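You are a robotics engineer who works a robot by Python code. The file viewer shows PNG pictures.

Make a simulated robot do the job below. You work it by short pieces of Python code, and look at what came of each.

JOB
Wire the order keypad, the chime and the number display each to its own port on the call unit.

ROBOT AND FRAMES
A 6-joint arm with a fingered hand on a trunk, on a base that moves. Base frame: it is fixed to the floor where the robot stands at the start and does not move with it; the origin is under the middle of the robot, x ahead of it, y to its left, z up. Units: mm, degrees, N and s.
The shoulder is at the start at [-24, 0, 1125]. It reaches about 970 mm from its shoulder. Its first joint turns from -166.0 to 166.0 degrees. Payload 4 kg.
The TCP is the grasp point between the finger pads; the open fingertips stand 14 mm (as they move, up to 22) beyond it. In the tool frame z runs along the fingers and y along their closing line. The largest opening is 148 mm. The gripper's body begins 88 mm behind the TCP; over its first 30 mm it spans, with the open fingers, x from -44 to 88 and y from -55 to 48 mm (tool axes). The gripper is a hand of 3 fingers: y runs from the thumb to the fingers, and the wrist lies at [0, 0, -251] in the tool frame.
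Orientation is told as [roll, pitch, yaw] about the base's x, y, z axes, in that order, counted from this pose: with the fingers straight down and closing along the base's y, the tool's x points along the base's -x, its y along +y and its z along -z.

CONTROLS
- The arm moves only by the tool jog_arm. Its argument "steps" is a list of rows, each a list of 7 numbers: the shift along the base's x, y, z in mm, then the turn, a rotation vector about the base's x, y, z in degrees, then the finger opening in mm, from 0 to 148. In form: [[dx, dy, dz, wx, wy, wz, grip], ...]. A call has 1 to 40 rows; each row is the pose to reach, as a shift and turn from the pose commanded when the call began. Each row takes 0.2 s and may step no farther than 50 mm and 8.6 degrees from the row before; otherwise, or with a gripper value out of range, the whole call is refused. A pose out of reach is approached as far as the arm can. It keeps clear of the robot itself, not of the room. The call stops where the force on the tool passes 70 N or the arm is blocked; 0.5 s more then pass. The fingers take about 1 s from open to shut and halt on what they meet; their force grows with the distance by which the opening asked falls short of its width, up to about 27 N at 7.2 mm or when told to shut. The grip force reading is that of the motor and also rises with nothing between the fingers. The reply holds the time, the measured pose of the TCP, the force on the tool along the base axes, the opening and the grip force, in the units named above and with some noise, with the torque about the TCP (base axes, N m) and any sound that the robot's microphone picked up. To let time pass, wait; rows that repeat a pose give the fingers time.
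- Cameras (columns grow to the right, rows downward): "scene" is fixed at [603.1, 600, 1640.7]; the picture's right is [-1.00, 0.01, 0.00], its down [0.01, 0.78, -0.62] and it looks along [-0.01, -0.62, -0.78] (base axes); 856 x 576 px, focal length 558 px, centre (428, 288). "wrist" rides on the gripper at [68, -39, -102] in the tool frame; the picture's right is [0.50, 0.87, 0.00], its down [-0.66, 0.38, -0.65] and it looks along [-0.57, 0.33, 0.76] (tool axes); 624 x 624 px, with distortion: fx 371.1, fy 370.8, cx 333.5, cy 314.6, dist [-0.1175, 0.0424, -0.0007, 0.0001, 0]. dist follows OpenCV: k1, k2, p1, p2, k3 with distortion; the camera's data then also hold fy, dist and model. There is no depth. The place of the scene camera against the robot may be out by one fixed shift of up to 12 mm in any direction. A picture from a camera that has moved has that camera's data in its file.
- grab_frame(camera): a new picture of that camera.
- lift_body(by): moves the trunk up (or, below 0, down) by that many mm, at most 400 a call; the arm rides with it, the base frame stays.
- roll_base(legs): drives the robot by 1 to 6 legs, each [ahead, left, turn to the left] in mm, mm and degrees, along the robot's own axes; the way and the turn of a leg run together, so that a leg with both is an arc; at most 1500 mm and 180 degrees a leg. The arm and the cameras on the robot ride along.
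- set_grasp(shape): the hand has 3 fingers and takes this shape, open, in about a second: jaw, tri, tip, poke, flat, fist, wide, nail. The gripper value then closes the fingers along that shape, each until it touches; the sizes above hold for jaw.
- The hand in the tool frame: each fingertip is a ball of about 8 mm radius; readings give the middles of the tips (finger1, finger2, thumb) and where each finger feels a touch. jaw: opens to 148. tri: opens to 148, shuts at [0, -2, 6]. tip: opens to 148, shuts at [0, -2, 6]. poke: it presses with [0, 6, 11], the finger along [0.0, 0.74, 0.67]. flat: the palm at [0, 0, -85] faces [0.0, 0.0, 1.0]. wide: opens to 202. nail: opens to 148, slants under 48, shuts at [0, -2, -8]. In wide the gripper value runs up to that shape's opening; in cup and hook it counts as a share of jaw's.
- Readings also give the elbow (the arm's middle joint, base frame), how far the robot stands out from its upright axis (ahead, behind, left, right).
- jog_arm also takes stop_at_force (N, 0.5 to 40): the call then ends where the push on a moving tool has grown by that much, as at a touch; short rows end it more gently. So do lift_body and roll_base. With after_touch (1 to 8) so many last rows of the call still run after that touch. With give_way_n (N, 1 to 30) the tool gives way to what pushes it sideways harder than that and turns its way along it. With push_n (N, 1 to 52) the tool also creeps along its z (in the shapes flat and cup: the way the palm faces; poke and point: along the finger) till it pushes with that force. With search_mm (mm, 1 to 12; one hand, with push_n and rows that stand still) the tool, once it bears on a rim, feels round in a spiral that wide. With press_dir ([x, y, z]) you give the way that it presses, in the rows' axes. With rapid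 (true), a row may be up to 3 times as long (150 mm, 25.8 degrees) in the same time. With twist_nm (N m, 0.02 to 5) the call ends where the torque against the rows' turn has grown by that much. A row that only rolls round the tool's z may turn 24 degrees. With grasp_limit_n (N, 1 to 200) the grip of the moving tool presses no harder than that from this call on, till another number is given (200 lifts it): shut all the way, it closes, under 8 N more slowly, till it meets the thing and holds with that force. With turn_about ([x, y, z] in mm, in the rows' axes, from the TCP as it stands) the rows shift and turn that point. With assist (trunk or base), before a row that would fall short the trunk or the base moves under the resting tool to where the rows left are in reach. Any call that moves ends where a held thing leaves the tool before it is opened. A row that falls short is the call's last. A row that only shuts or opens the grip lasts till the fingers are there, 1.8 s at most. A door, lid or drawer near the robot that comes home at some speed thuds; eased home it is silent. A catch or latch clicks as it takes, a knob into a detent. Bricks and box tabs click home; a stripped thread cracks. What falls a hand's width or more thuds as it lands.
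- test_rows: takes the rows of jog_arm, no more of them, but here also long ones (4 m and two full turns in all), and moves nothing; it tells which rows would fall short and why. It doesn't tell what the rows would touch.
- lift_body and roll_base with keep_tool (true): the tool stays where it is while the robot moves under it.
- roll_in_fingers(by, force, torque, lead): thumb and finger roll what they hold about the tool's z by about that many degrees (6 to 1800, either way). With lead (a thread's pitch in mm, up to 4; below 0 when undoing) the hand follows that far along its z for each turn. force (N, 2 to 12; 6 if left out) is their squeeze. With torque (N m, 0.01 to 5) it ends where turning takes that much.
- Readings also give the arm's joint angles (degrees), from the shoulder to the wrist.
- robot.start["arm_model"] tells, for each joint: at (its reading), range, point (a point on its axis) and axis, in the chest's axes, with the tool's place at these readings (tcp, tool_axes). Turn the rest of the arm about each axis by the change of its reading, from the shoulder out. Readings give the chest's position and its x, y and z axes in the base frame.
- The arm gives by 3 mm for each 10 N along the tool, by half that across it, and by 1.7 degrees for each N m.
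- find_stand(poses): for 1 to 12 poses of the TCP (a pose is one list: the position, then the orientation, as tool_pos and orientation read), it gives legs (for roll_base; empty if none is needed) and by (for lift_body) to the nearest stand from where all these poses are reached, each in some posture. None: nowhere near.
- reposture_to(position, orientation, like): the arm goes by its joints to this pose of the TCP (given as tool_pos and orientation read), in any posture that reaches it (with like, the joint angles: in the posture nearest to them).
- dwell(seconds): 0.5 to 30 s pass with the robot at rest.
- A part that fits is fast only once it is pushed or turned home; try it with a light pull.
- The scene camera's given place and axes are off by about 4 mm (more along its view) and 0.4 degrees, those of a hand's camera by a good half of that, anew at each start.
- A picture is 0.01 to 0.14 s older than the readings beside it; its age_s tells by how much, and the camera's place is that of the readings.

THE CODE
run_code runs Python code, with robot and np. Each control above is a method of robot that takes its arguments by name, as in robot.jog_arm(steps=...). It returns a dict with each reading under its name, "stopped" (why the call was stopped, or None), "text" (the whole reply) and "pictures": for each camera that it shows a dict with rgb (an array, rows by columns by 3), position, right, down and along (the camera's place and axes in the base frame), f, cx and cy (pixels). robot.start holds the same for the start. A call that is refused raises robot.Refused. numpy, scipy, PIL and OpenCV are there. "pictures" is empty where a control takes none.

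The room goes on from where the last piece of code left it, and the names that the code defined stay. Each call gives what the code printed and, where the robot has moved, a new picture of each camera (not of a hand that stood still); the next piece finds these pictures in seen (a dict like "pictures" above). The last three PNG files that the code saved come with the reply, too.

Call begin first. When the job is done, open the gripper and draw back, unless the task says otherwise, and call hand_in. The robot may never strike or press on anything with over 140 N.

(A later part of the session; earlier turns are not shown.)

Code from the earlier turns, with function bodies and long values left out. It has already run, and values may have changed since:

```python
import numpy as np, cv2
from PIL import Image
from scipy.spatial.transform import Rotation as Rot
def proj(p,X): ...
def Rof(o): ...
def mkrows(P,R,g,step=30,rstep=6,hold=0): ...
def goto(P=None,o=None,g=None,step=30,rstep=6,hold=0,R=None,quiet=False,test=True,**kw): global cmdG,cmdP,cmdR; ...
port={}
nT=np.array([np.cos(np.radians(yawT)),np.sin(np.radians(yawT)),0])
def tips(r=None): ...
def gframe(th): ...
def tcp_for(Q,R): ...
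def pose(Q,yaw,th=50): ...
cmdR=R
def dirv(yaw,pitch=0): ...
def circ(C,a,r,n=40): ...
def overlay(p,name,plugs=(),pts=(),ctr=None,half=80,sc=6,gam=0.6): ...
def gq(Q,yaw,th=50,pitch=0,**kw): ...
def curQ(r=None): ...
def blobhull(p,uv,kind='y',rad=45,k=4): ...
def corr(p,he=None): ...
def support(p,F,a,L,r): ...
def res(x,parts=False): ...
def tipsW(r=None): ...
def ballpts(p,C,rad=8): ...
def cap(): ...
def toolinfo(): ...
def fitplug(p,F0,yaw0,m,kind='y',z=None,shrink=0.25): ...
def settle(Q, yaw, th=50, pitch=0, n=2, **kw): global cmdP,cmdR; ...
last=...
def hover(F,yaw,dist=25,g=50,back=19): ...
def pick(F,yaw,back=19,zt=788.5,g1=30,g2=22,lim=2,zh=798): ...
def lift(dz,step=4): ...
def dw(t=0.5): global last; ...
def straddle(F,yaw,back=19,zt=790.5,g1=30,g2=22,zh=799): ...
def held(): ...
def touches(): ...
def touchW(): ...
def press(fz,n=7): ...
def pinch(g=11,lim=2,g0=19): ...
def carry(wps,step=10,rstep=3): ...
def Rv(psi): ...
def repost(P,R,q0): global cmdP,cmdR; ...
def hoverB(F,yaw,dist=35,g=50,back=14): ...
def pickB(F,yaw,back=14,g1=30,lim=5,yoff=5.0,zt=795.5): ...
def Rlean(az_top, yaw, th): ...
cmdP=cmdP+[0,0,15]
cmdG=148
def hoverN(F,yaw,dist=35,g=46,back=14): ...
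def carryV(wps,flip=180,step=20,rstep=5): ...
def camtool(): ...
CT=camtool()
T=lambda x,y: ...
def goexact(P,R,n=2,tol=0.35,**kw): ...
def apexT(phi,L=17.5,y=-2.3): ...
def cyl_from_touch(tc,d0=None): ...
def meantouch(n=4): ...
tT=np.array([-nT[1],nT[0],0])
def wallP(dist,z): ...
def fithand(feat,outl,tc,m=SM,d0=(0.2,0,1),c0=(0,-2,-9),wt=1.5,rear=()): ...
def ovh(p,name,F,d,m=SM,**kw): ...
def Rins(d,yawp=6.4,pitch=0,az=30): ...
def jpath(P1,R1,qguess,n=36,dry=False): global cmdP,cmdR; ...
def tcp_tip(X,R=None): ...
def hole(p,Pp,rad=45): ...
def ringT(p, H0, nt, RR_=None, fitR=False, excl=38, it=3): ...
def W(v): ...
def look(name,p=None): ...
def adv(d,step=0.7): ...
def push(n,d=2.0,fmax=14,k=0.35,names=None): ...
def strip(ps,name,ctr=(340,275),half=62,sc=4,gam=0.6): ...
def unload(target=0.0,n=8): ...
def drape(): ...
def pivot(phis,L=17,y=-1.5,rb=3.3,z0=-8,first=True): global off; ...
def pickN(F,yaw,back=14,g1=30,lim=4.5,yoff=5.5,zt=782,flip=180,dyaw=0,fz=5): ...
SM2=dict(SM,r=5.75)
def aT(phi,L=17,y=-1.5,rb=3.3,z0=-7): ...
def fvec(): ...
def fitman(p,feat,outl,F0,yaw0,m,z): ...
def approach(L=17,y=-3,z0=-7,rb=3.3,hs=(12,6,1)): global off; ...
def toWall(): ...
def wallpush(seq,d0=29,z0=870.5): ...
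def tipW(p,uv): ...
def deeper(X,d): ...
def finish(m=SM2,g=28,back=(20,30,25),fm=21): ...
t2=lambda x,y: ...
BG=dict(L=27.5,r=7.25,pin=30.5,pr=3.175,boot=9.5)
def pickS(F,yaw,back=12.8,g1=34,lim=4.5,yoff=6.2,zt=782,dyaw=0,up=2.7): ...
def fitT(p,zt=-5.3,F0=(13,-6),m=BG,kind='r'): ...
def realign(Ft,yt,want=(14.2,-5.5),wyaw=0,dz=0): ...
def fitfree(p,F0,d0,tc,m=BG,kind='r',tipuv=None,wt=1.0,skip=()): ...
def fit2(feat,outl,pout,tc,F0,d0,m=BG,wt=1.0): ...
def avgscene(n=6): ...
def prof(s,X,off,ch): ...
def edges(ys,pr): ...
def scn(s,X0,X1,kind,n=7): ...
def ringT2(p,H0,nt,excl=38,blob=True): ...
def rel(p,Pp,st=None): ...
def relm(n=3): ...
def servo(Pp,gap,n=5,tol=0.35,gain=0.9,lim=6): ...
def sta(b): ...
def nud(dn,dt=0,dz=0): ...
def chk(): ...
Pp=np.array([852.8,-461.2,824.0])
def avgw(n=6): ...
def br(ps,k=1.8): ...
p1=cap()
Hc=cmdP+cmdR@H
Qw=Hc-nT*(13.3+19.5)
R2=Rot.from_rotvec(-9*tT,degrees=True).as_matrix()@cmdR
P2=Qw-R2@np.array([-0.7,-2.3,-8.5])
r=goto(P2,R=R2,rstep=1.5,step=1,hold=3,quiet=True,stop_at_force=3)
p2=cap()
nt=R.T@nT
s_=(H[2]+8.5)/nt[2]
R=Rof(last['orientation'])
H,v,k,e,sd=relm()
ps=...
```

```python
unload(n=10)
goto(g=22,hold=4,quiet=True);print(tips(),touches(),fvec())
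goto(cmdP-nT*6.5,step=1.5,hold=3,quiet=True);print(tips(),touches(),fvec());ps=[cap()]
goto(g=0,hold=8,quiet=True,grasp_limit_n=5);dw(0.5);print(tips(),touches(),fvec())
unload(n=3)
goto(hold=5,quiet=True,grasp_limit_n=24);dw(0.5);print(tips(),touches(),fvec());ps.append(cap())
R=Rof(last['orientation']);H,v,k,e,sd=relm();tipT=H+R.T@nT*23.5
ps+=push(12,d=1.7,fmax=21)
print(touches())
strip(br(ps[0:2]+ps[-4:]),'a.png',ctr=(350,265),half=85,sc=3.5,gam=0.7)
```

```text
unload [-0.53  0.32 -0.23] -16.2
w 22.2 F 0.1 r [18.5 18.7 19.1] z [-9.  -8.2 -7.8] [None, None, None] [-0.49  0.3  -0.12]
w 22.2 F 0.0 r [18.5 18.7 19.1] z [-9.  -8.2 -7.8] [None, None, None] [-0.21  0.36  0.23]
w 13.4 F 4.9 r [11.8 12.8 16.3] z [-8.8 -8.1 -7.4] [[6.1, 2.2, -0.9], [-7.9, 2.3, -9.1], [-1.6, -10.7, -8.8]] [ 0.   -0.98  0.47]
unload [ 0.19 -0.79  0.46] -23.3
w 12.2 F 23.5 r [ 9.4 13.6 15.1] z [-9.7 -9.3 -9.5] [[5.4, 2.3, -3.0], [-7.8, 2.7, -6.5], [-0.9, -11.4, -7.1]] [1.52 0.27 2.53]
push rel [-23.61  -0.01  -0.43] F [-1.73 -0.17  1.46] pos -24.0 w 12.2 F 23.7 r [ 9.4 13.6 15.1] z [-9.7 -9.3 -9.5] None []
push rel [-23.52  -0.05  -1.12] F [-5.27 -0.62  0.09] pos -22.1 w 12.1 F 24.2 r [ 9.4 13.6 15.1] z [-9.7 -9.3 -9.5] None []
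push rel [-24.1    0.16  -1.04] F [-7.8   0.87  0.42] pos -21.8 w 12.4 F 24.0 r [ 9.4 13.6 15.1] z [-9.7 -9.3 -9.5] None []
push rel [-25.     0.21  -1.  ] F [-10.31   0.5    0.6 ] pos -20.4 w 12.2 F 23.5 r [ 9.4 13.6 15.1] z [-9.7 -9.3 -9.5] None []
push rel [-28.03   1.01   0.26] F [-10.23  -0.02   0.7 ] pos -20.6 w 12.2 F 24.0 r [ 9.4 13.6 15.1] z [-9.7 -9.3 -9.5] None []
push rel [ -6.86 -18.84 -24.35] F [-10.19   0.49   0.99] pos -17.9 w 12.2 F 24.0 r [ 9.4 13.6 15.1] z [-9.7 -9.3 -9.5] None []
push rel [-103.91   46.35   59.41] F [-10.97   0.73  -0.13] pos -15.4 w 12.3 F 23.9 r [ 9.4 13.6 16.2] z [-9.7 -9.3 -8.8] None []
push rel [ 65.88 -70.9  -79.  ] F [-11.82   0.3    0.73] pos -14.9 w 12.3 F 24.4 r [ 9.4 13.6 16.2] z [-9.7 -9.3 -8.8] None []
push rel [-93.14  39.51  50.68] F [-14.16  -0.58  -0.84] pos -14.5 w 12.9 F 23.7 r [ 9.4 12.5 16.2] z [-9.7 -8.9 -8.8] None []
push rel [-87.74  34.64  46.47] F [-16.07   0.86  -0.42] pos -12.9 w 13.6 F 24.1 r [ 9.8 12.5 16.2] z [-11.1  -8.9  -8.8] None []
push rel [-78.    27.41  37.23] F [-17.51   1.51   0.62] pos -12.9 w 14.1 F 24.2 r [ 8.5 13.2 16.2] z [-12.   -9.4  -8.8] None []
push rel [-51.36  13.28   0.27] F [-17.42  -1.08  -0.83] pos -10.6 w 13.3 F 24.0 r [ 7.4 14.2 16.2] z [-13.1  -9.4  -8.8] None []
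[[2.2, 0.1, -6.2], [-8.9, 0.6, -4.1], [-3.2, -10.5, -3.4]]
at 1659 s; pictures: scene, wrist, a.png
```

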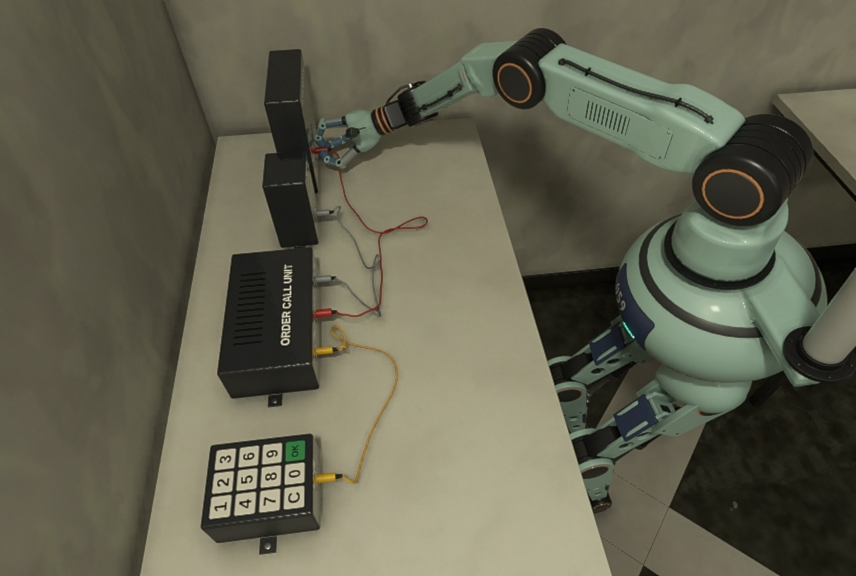

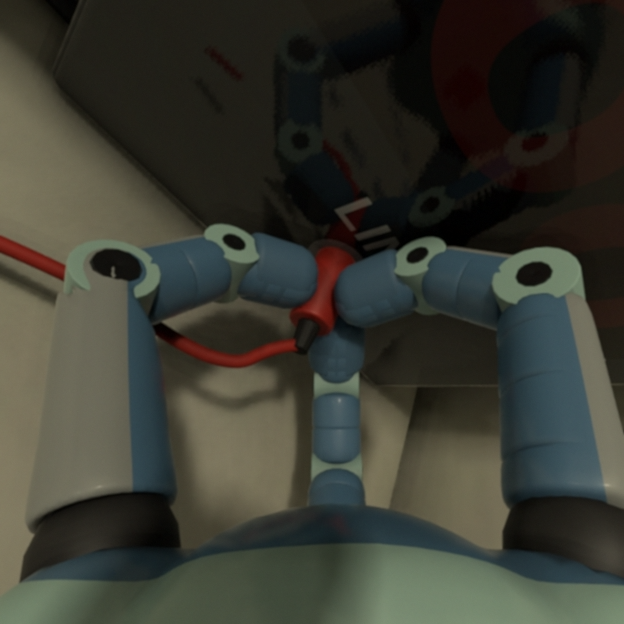

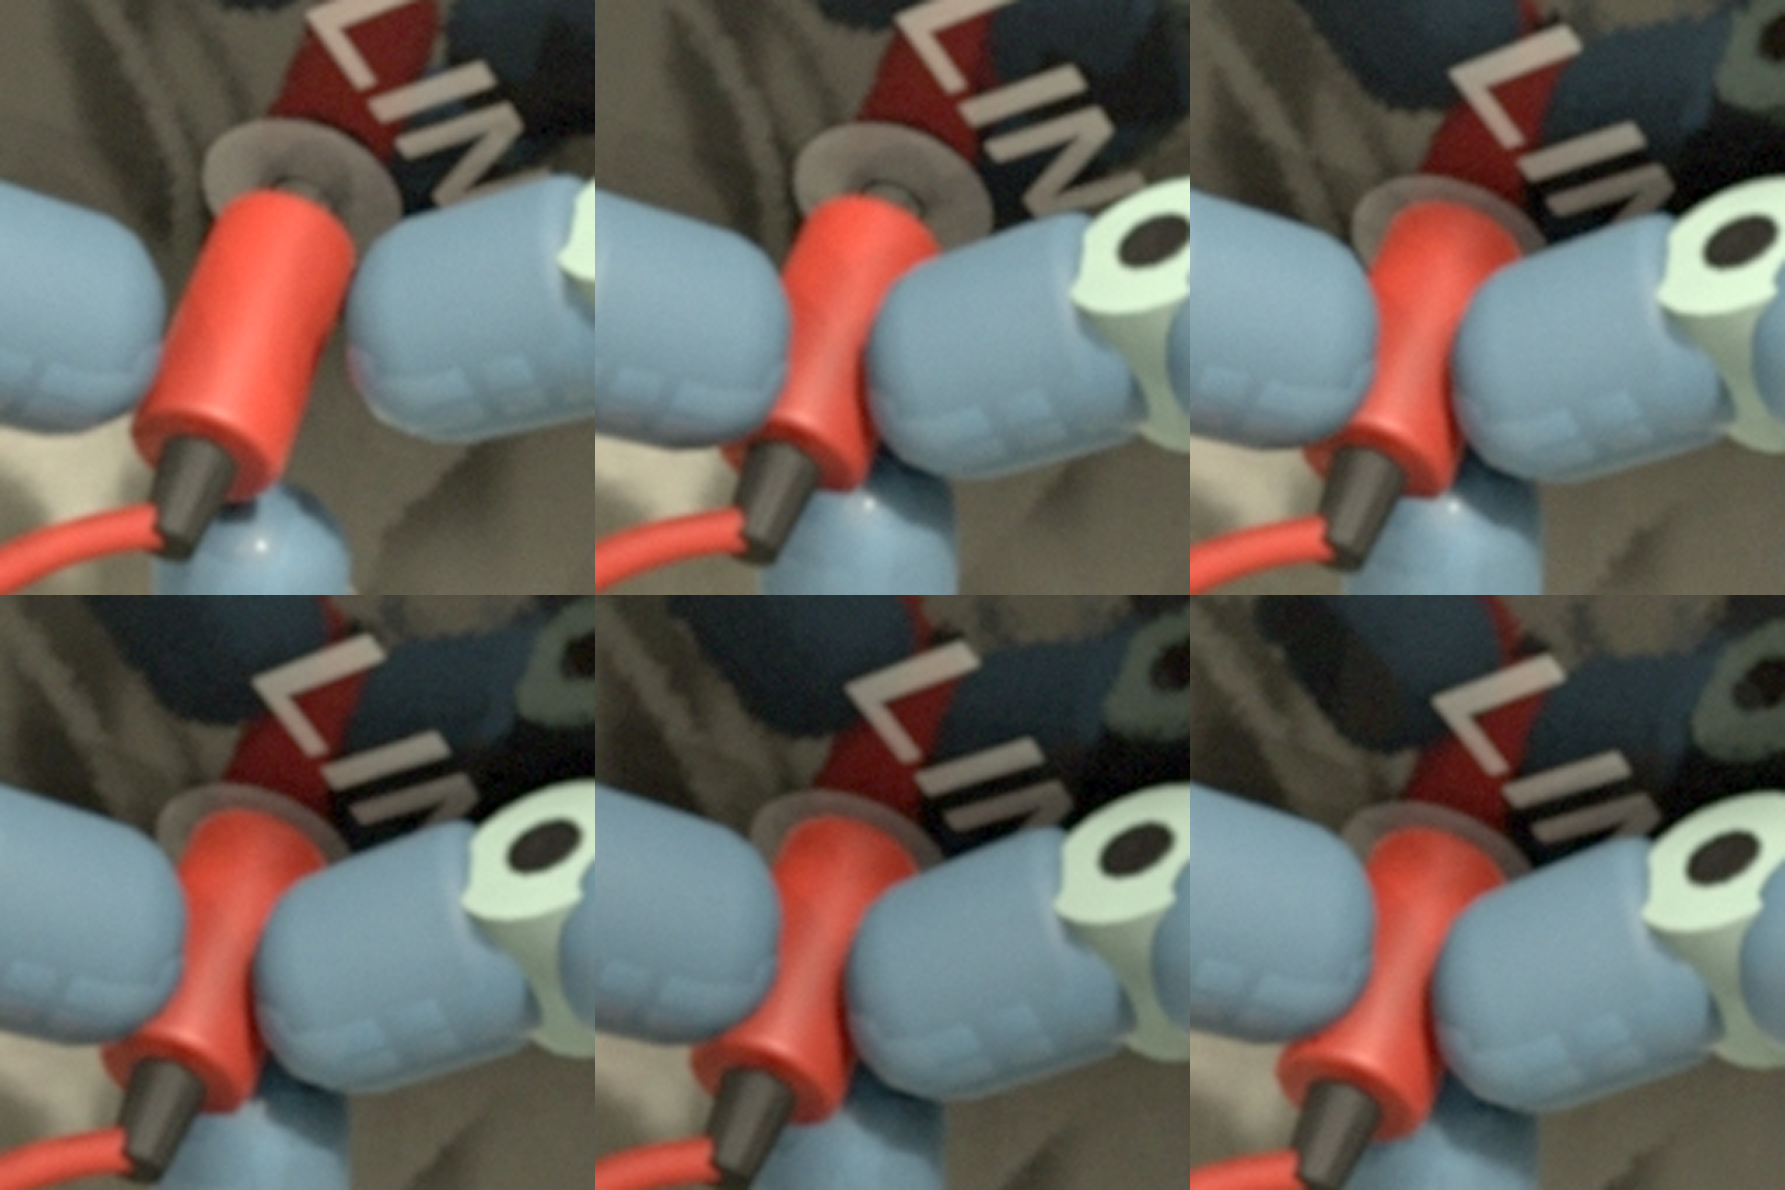

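```python
goto(hold=2,quiet=True,grasp_limit_n=15)
unload(n=10);pa=cap();unload(2.5,n=4);pb=cap();unload()
goto(g=32,hold=4,quiet=True);print(fvec(),tips(),touches())
r=goto(cmdP-nT*12,step=3,hold=2,quiet=True,stop_at_force=3);print(r['stopped'],last['wrist_force'],touches())
goto(g=40,hold=2,quiet=True)
r=goto(cmdP-nT*26+[0,0,8],step=4,hold=2,quiet=True,stop_at_force=3);print(r['stopped'],last['wrist_force'],touches())
pc=avgw()
strip(br([pa,pb]),'a.png',ctr=(345,255),half=60,sc=5,gam=0.7)
overlay(br([pc])[0],'b.png',ctr=proj(pc,Pp)+[-10,20],half=80,sc=6,gam=0.7)
```

```text
unload [-0.34 -0.27  0.35] -10.9
unload [ 2.55 -1.73  0.35] -11.2
unload [ 0.29 -0.55  0.73] -11.1
[-1.91  0.03 -0.63] w 31.9 F 0.0 r [23.8 24.4 23.5] z [-7.5 -8.  -8.4] [[42.0, 23.3, -7.8], None, None]
None [0.1, -0.4, 0.2] [None, None, None]
None [-0.6, 0.7, -0.2] [None, None, None]
at 1675 s; pictures: scene, wrist, a.png, b.png
```

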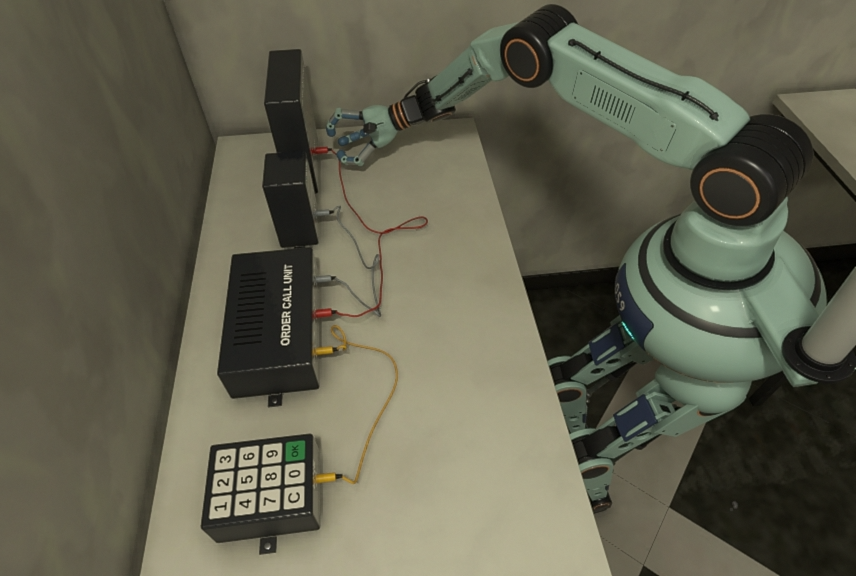

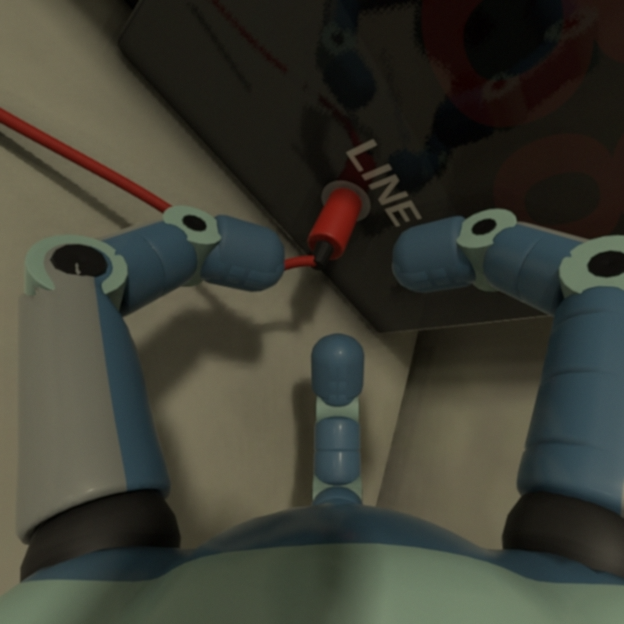

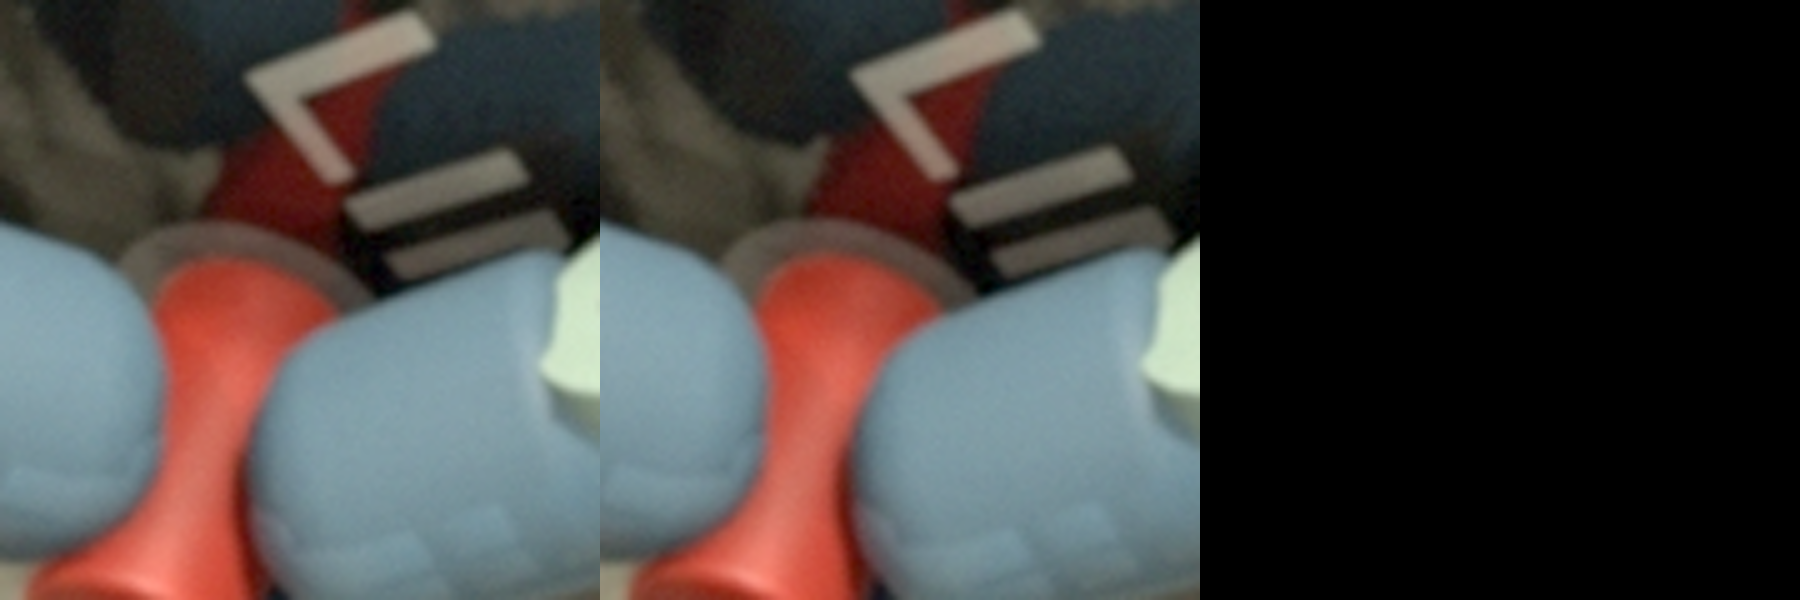

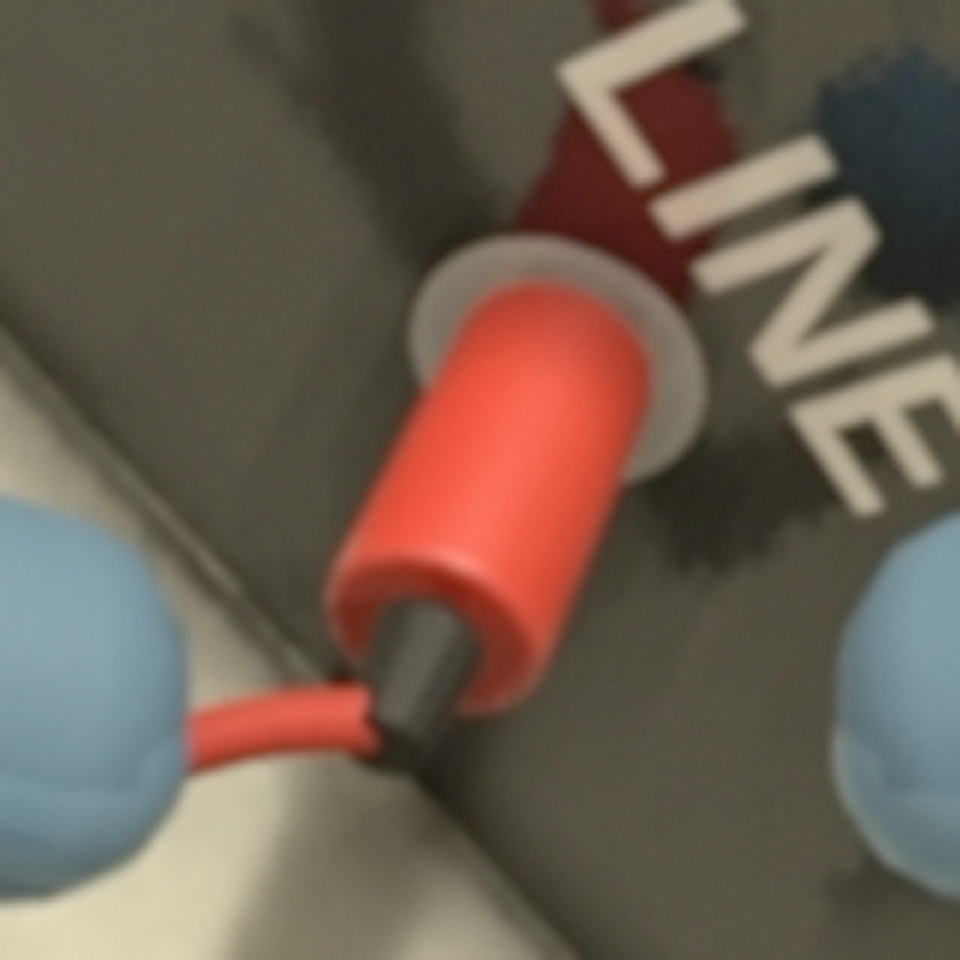

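```python
def seat(p,P0,m,name):
    R=Rof(last['orientation']);nt=R.T@nT
    H,n,e=ringT2(p,R.T@(P0-np.array(last['tool_pos'])),nt,excl=70)
    q=br([p],1.6)[0];pt=dict(CT);pt['rgb']=q['rgb']
    mm=dict(m,pin=0.01,pr=0.01);c=proj(CT,H-nt*13)
    overlay(pt,name,plugs=[(H,nt,mm)],ctr=c,half=55,sc=5,gam=0.7);print(name,n,round(e,2),(np.array(last['tool_pos'])+R@H).round(1))
    return np.array(Image.open(name))
ims=[seat(pc,Pp,BG,'s.png')]
r=goto(cmdP-nT*45+[0,0,45],step=8,hold=1,quiet=True,stop_at_force=3);print(r['stopped'],last['tool_pos'])
Ri=cmdR
Pc=port['C']
r=goto(Pc-nT*85+[0,0,50],g=60,step=20,hold=3,quiet=True);print(r['stopped'],last['tool_pos'],last['joint angles'])
p=avgw();ims.append(seat(p,Pc,SM2,'s.png'))
Image.fromarray(np.hstack(ims)).save('a.png')
```

```text
s.png 58 0.06 [ 853.9 -461.8  823.9]
None [760.3, -474.7, 882.6]
None [745.9, -262.3, 875.0] [39.9, 50.4, 0.0, 109.8, -42.7, -58.4, 78.0]
s.png 58 0.04 [ 829.1 -253.1  825.8]
at 1681 s; pictures: scene, wrist, s.png, a.png
```

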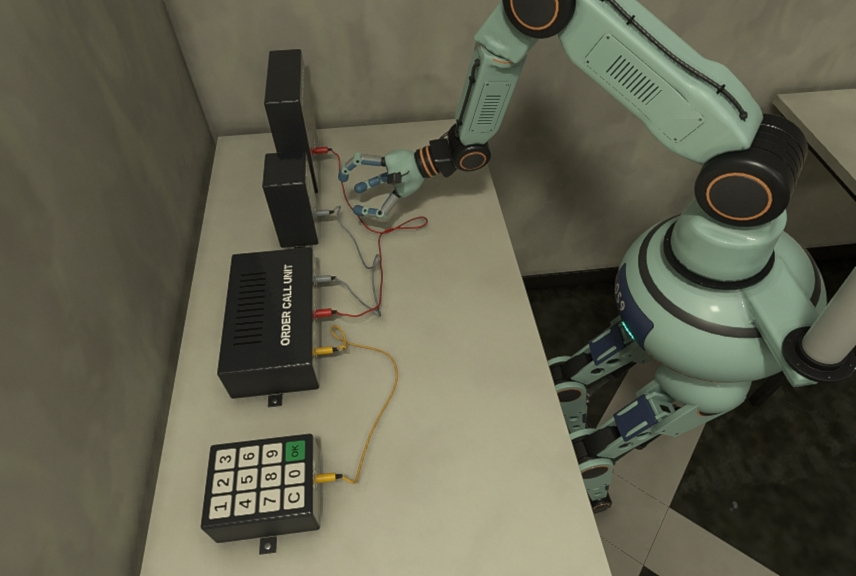

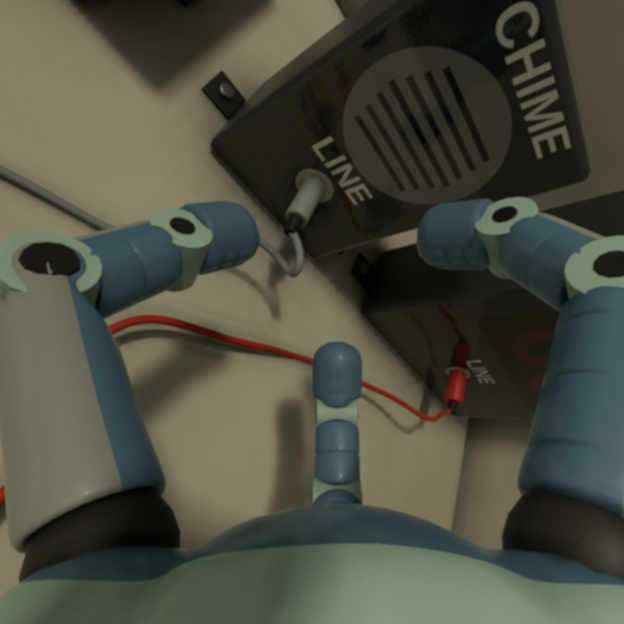

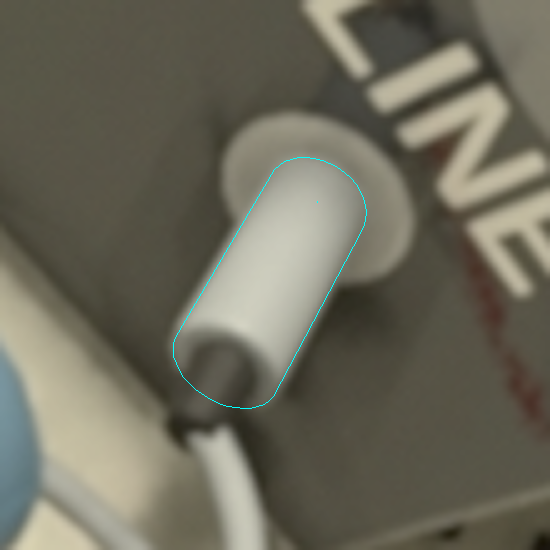

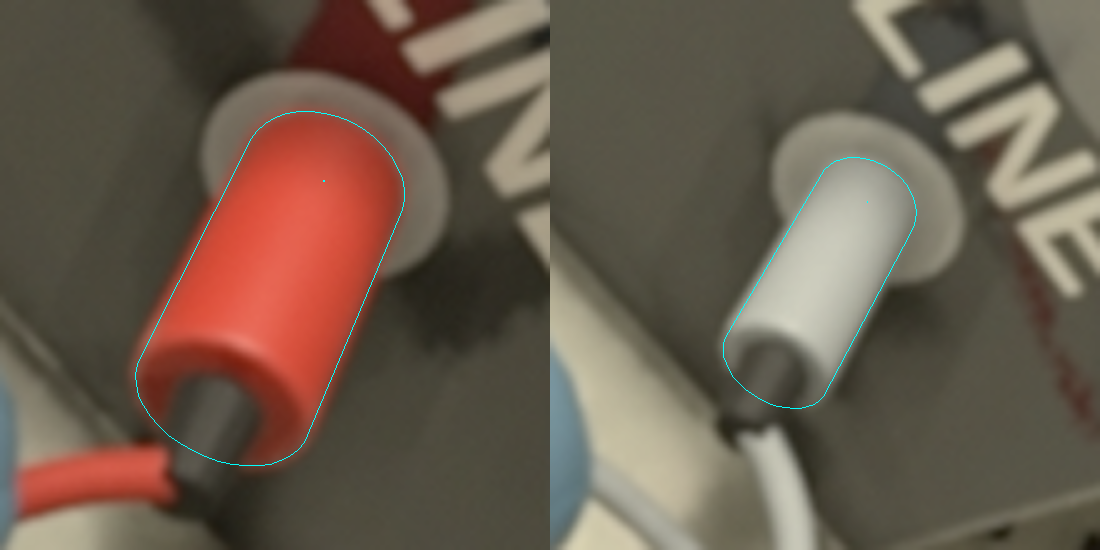

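```python
ims=[]
for k_,m_ in [('uC',SM2),('uD',BG),('uK',SM2),('K',SM2)]:
    P0=port[k_]
    rows=mkrows(P0-nT*82+[0,0,52],cmdR,cmdG,20,6,0)
    t=robot.test_rows(steps=rows)['text'].split('\n')[0]
    if not t.startswith('every row'):print(k_,t);break
    r=goto(P0-nT*82+[0,0,52],step=20,hold=3,quiet=True);print(k_,r['stopped'],last['tool_pos'],last['joint angles'],last['mean force'])
    p=avgw();ims.append(seat(p,P0,m_,'s.png'))
    if k_=='uD':Image.fromarray(br([p],1.5)[0]['rgb'].astype(np.uint8)).save('b.png')
while len(ims)<4:ims.append(ims[0]*0)
Image.fromarray(np.vstack([np.hstack(ims[:2]),np.hstack(ims[2:])])).save('a.png')
```

```text
uC None [730.8, -82.2, 875.9] [18.2, 45.4, 0.0, 126.5, -16.1, -65.8, 66.5] [-0.21, 0.28, -0.28]
s.png 58 0.04 [809.2 -73.8 824.7]
uD None [721.1, -2.5, 876.7] [6.1, 44.8, 0.0, 129.7, -3.3, -68.2, 64.5] [0.07, 0.22, -0.08]
s.png 58 0.11 [801.6   5.6 824.9]
uK None [709.8, 76.5, 876.6] [-6.5, 44.6, 0.0, 130.2, 9.7, -68.6, 63.3] [0.04, 0.04, 0.32]
s.png 58 0.03 [791.   86.1 825.3]
K None [686.0, 295.1, 876.4] [-36.2, 48.5, 0.0, 114.9, 43.7, -61.2, 52.3] [-0.06, 0.4, 0.02]
s.png 58 0.04 [767.8 304.7 824.6]
at 1690 s; pictures: scene, wrist, b.png, s.png, a.png
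```

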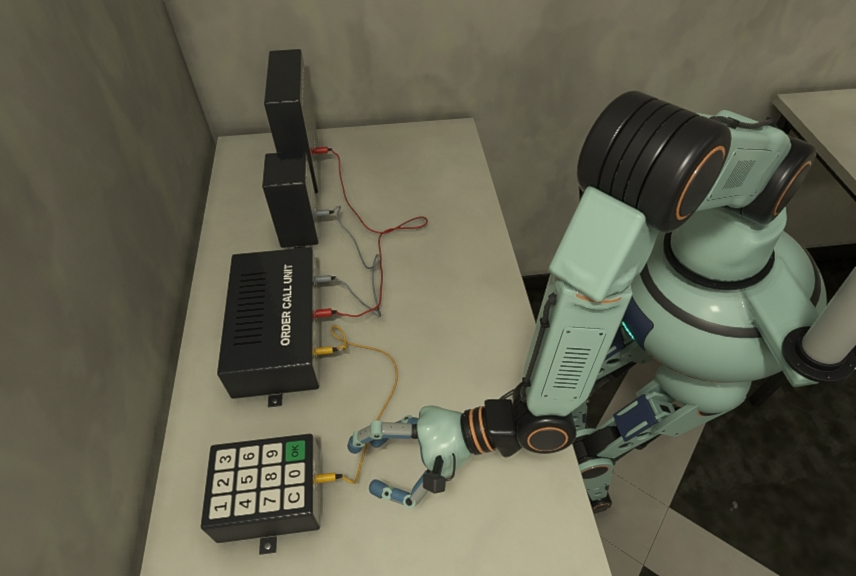

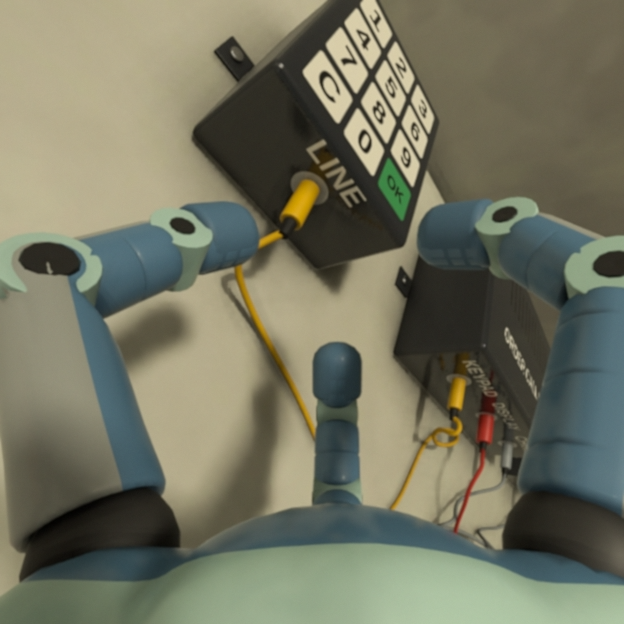

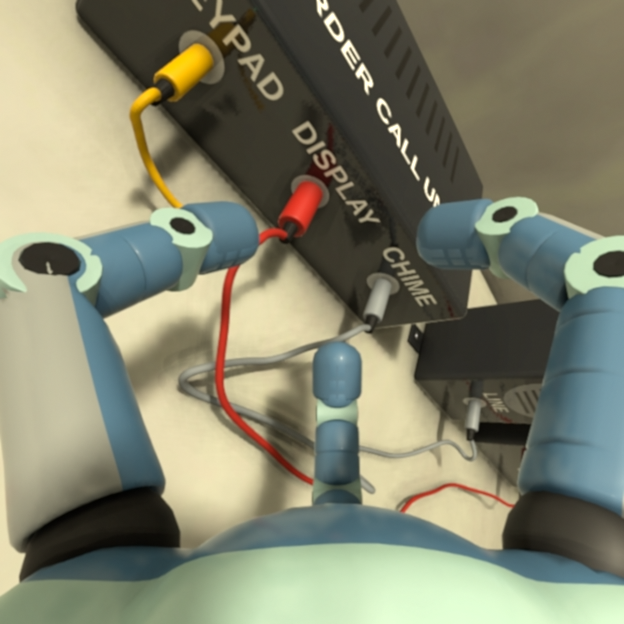

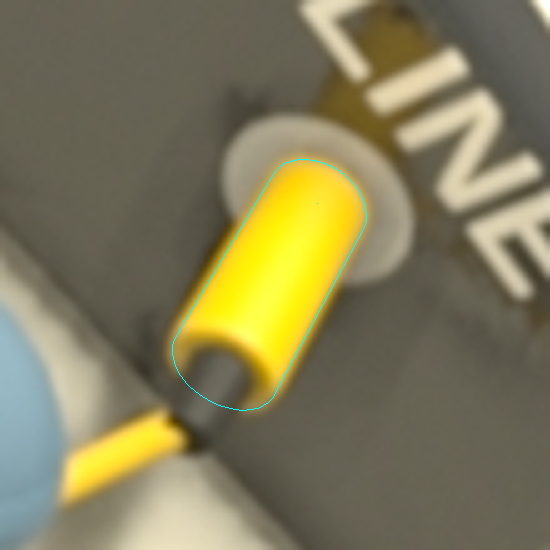

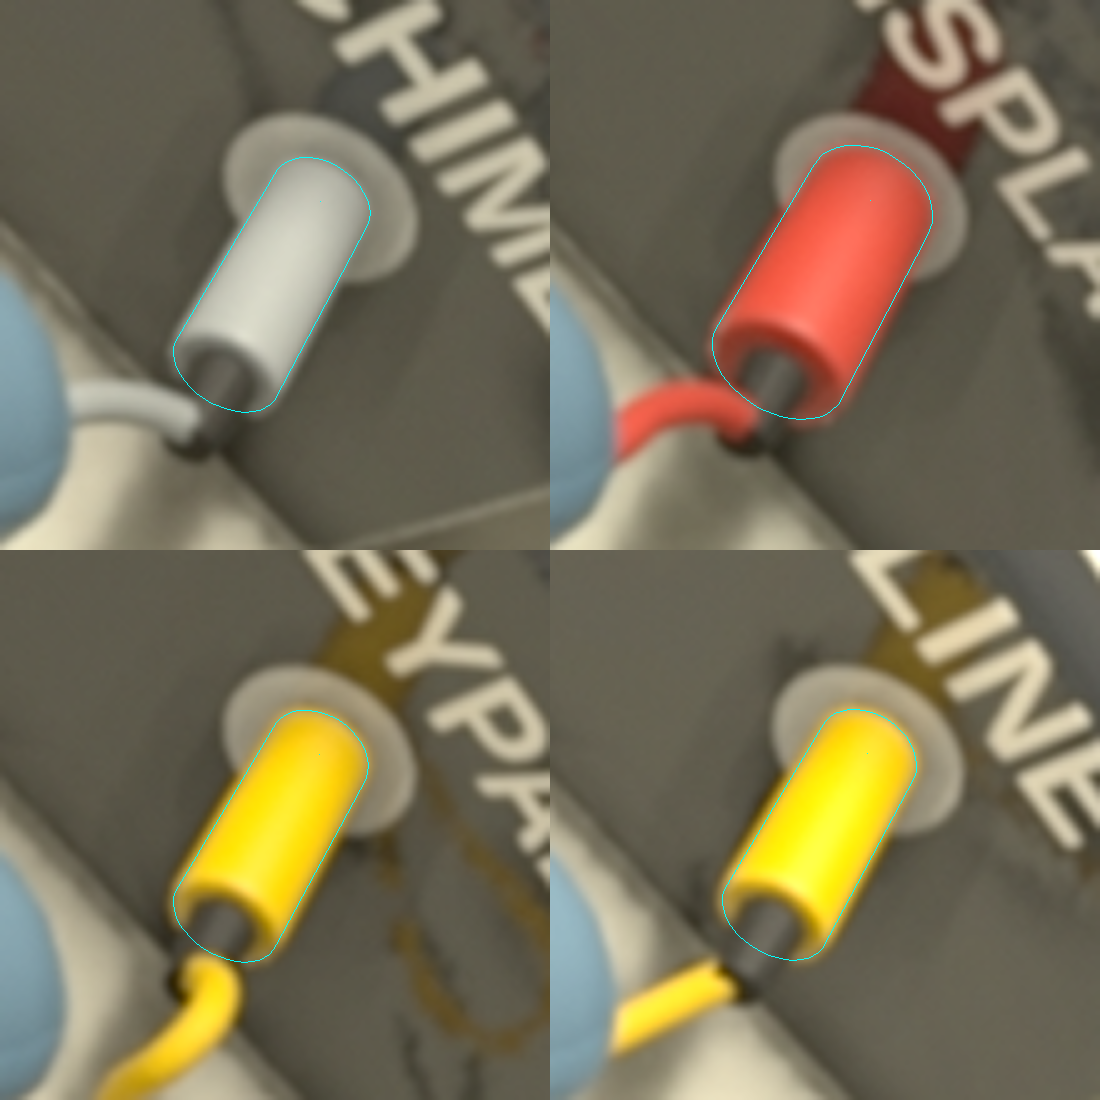

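```python
for P_ in [[660,295,960],[630,290,1040]]:
    rows=mkrows(np.array(P_,float),cmdR,100,20,6,0)
    t=robot.test_rows(steps=rows)['text'].split('\n')[0];print(t)
    if not t.startswith('every row'):break
    r=goto(P_,g=100,step=20,hold=2,quiet=True);print(r['stopped'],last['tool_pos'],last['joint angles'])
dw(5);print(tips(),touches(),last['mean force'])
s=avgscene();overlay(s,'a.png',ctr=(320,310),half=200,sc=2.5,gam=0.8)
```

```text
every row is in reach
None [660.5, 297.3, 959.9] [-39.6, 35.5, 0.0, 122.0, 49.9, -58.0, 46.5]
every row is in reach
None [630.1, 290.3, 1037.9] [-43.3, 22.1, 0.0, 127.9, 57.8, -54.8, 38.0]
w 99.4 F 0.0 r [57.5 57.2 58.3] z [6.1 6.  5.7] [None, None, None] [-0.14, 0.05, -0.08]
at 1698 s; pictures: scene, wrist, a.png
```

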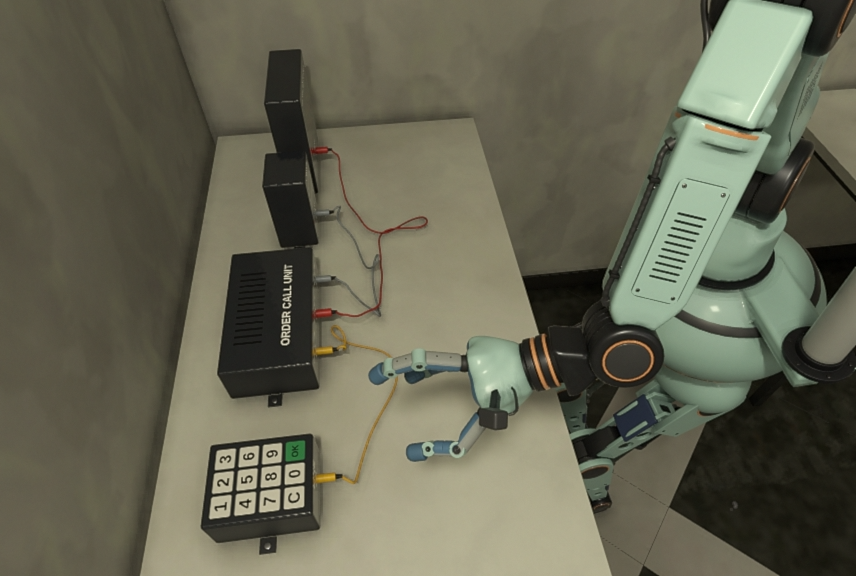

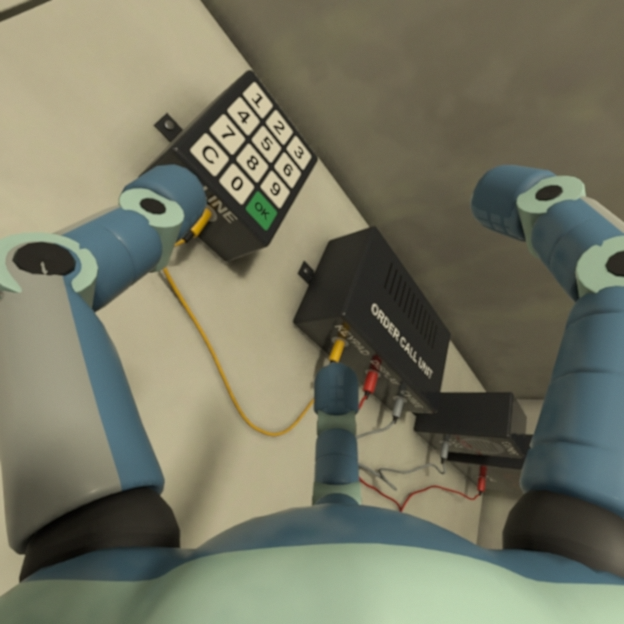

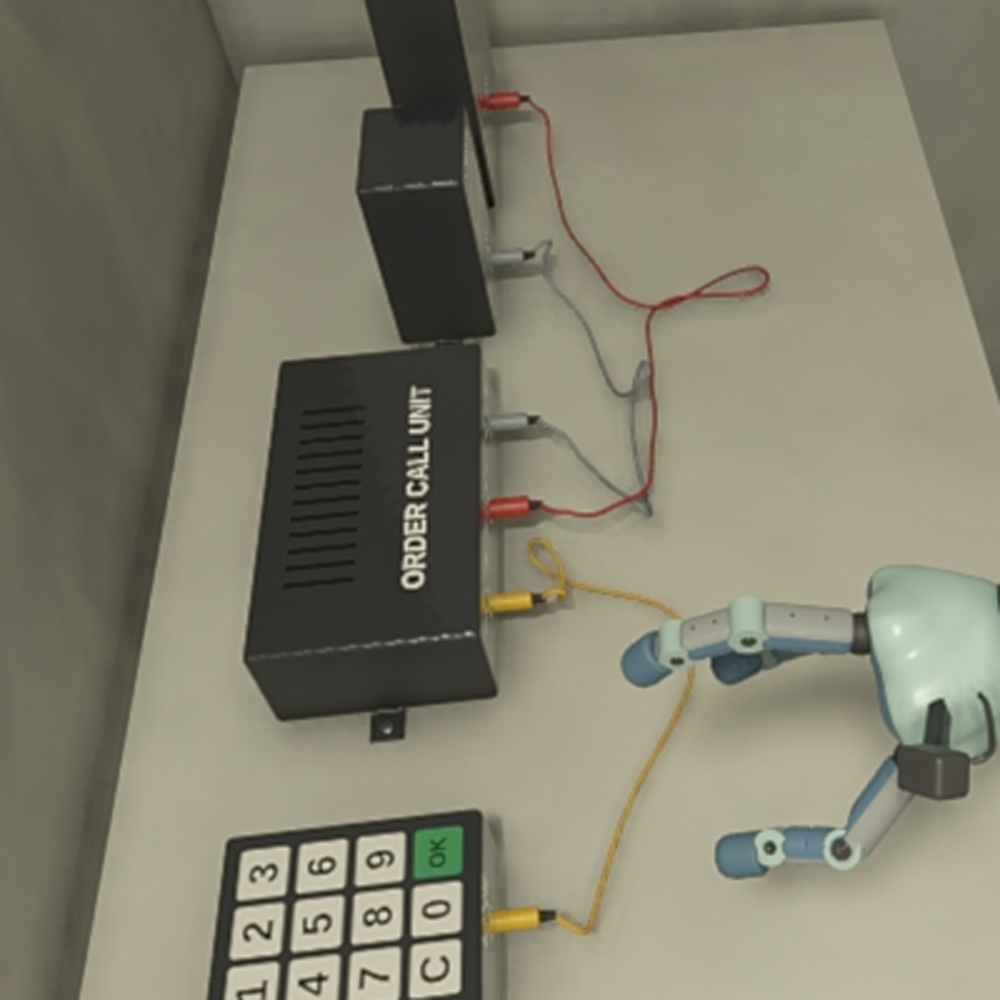

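Request:
hand_in()

```text
Handed in.
```

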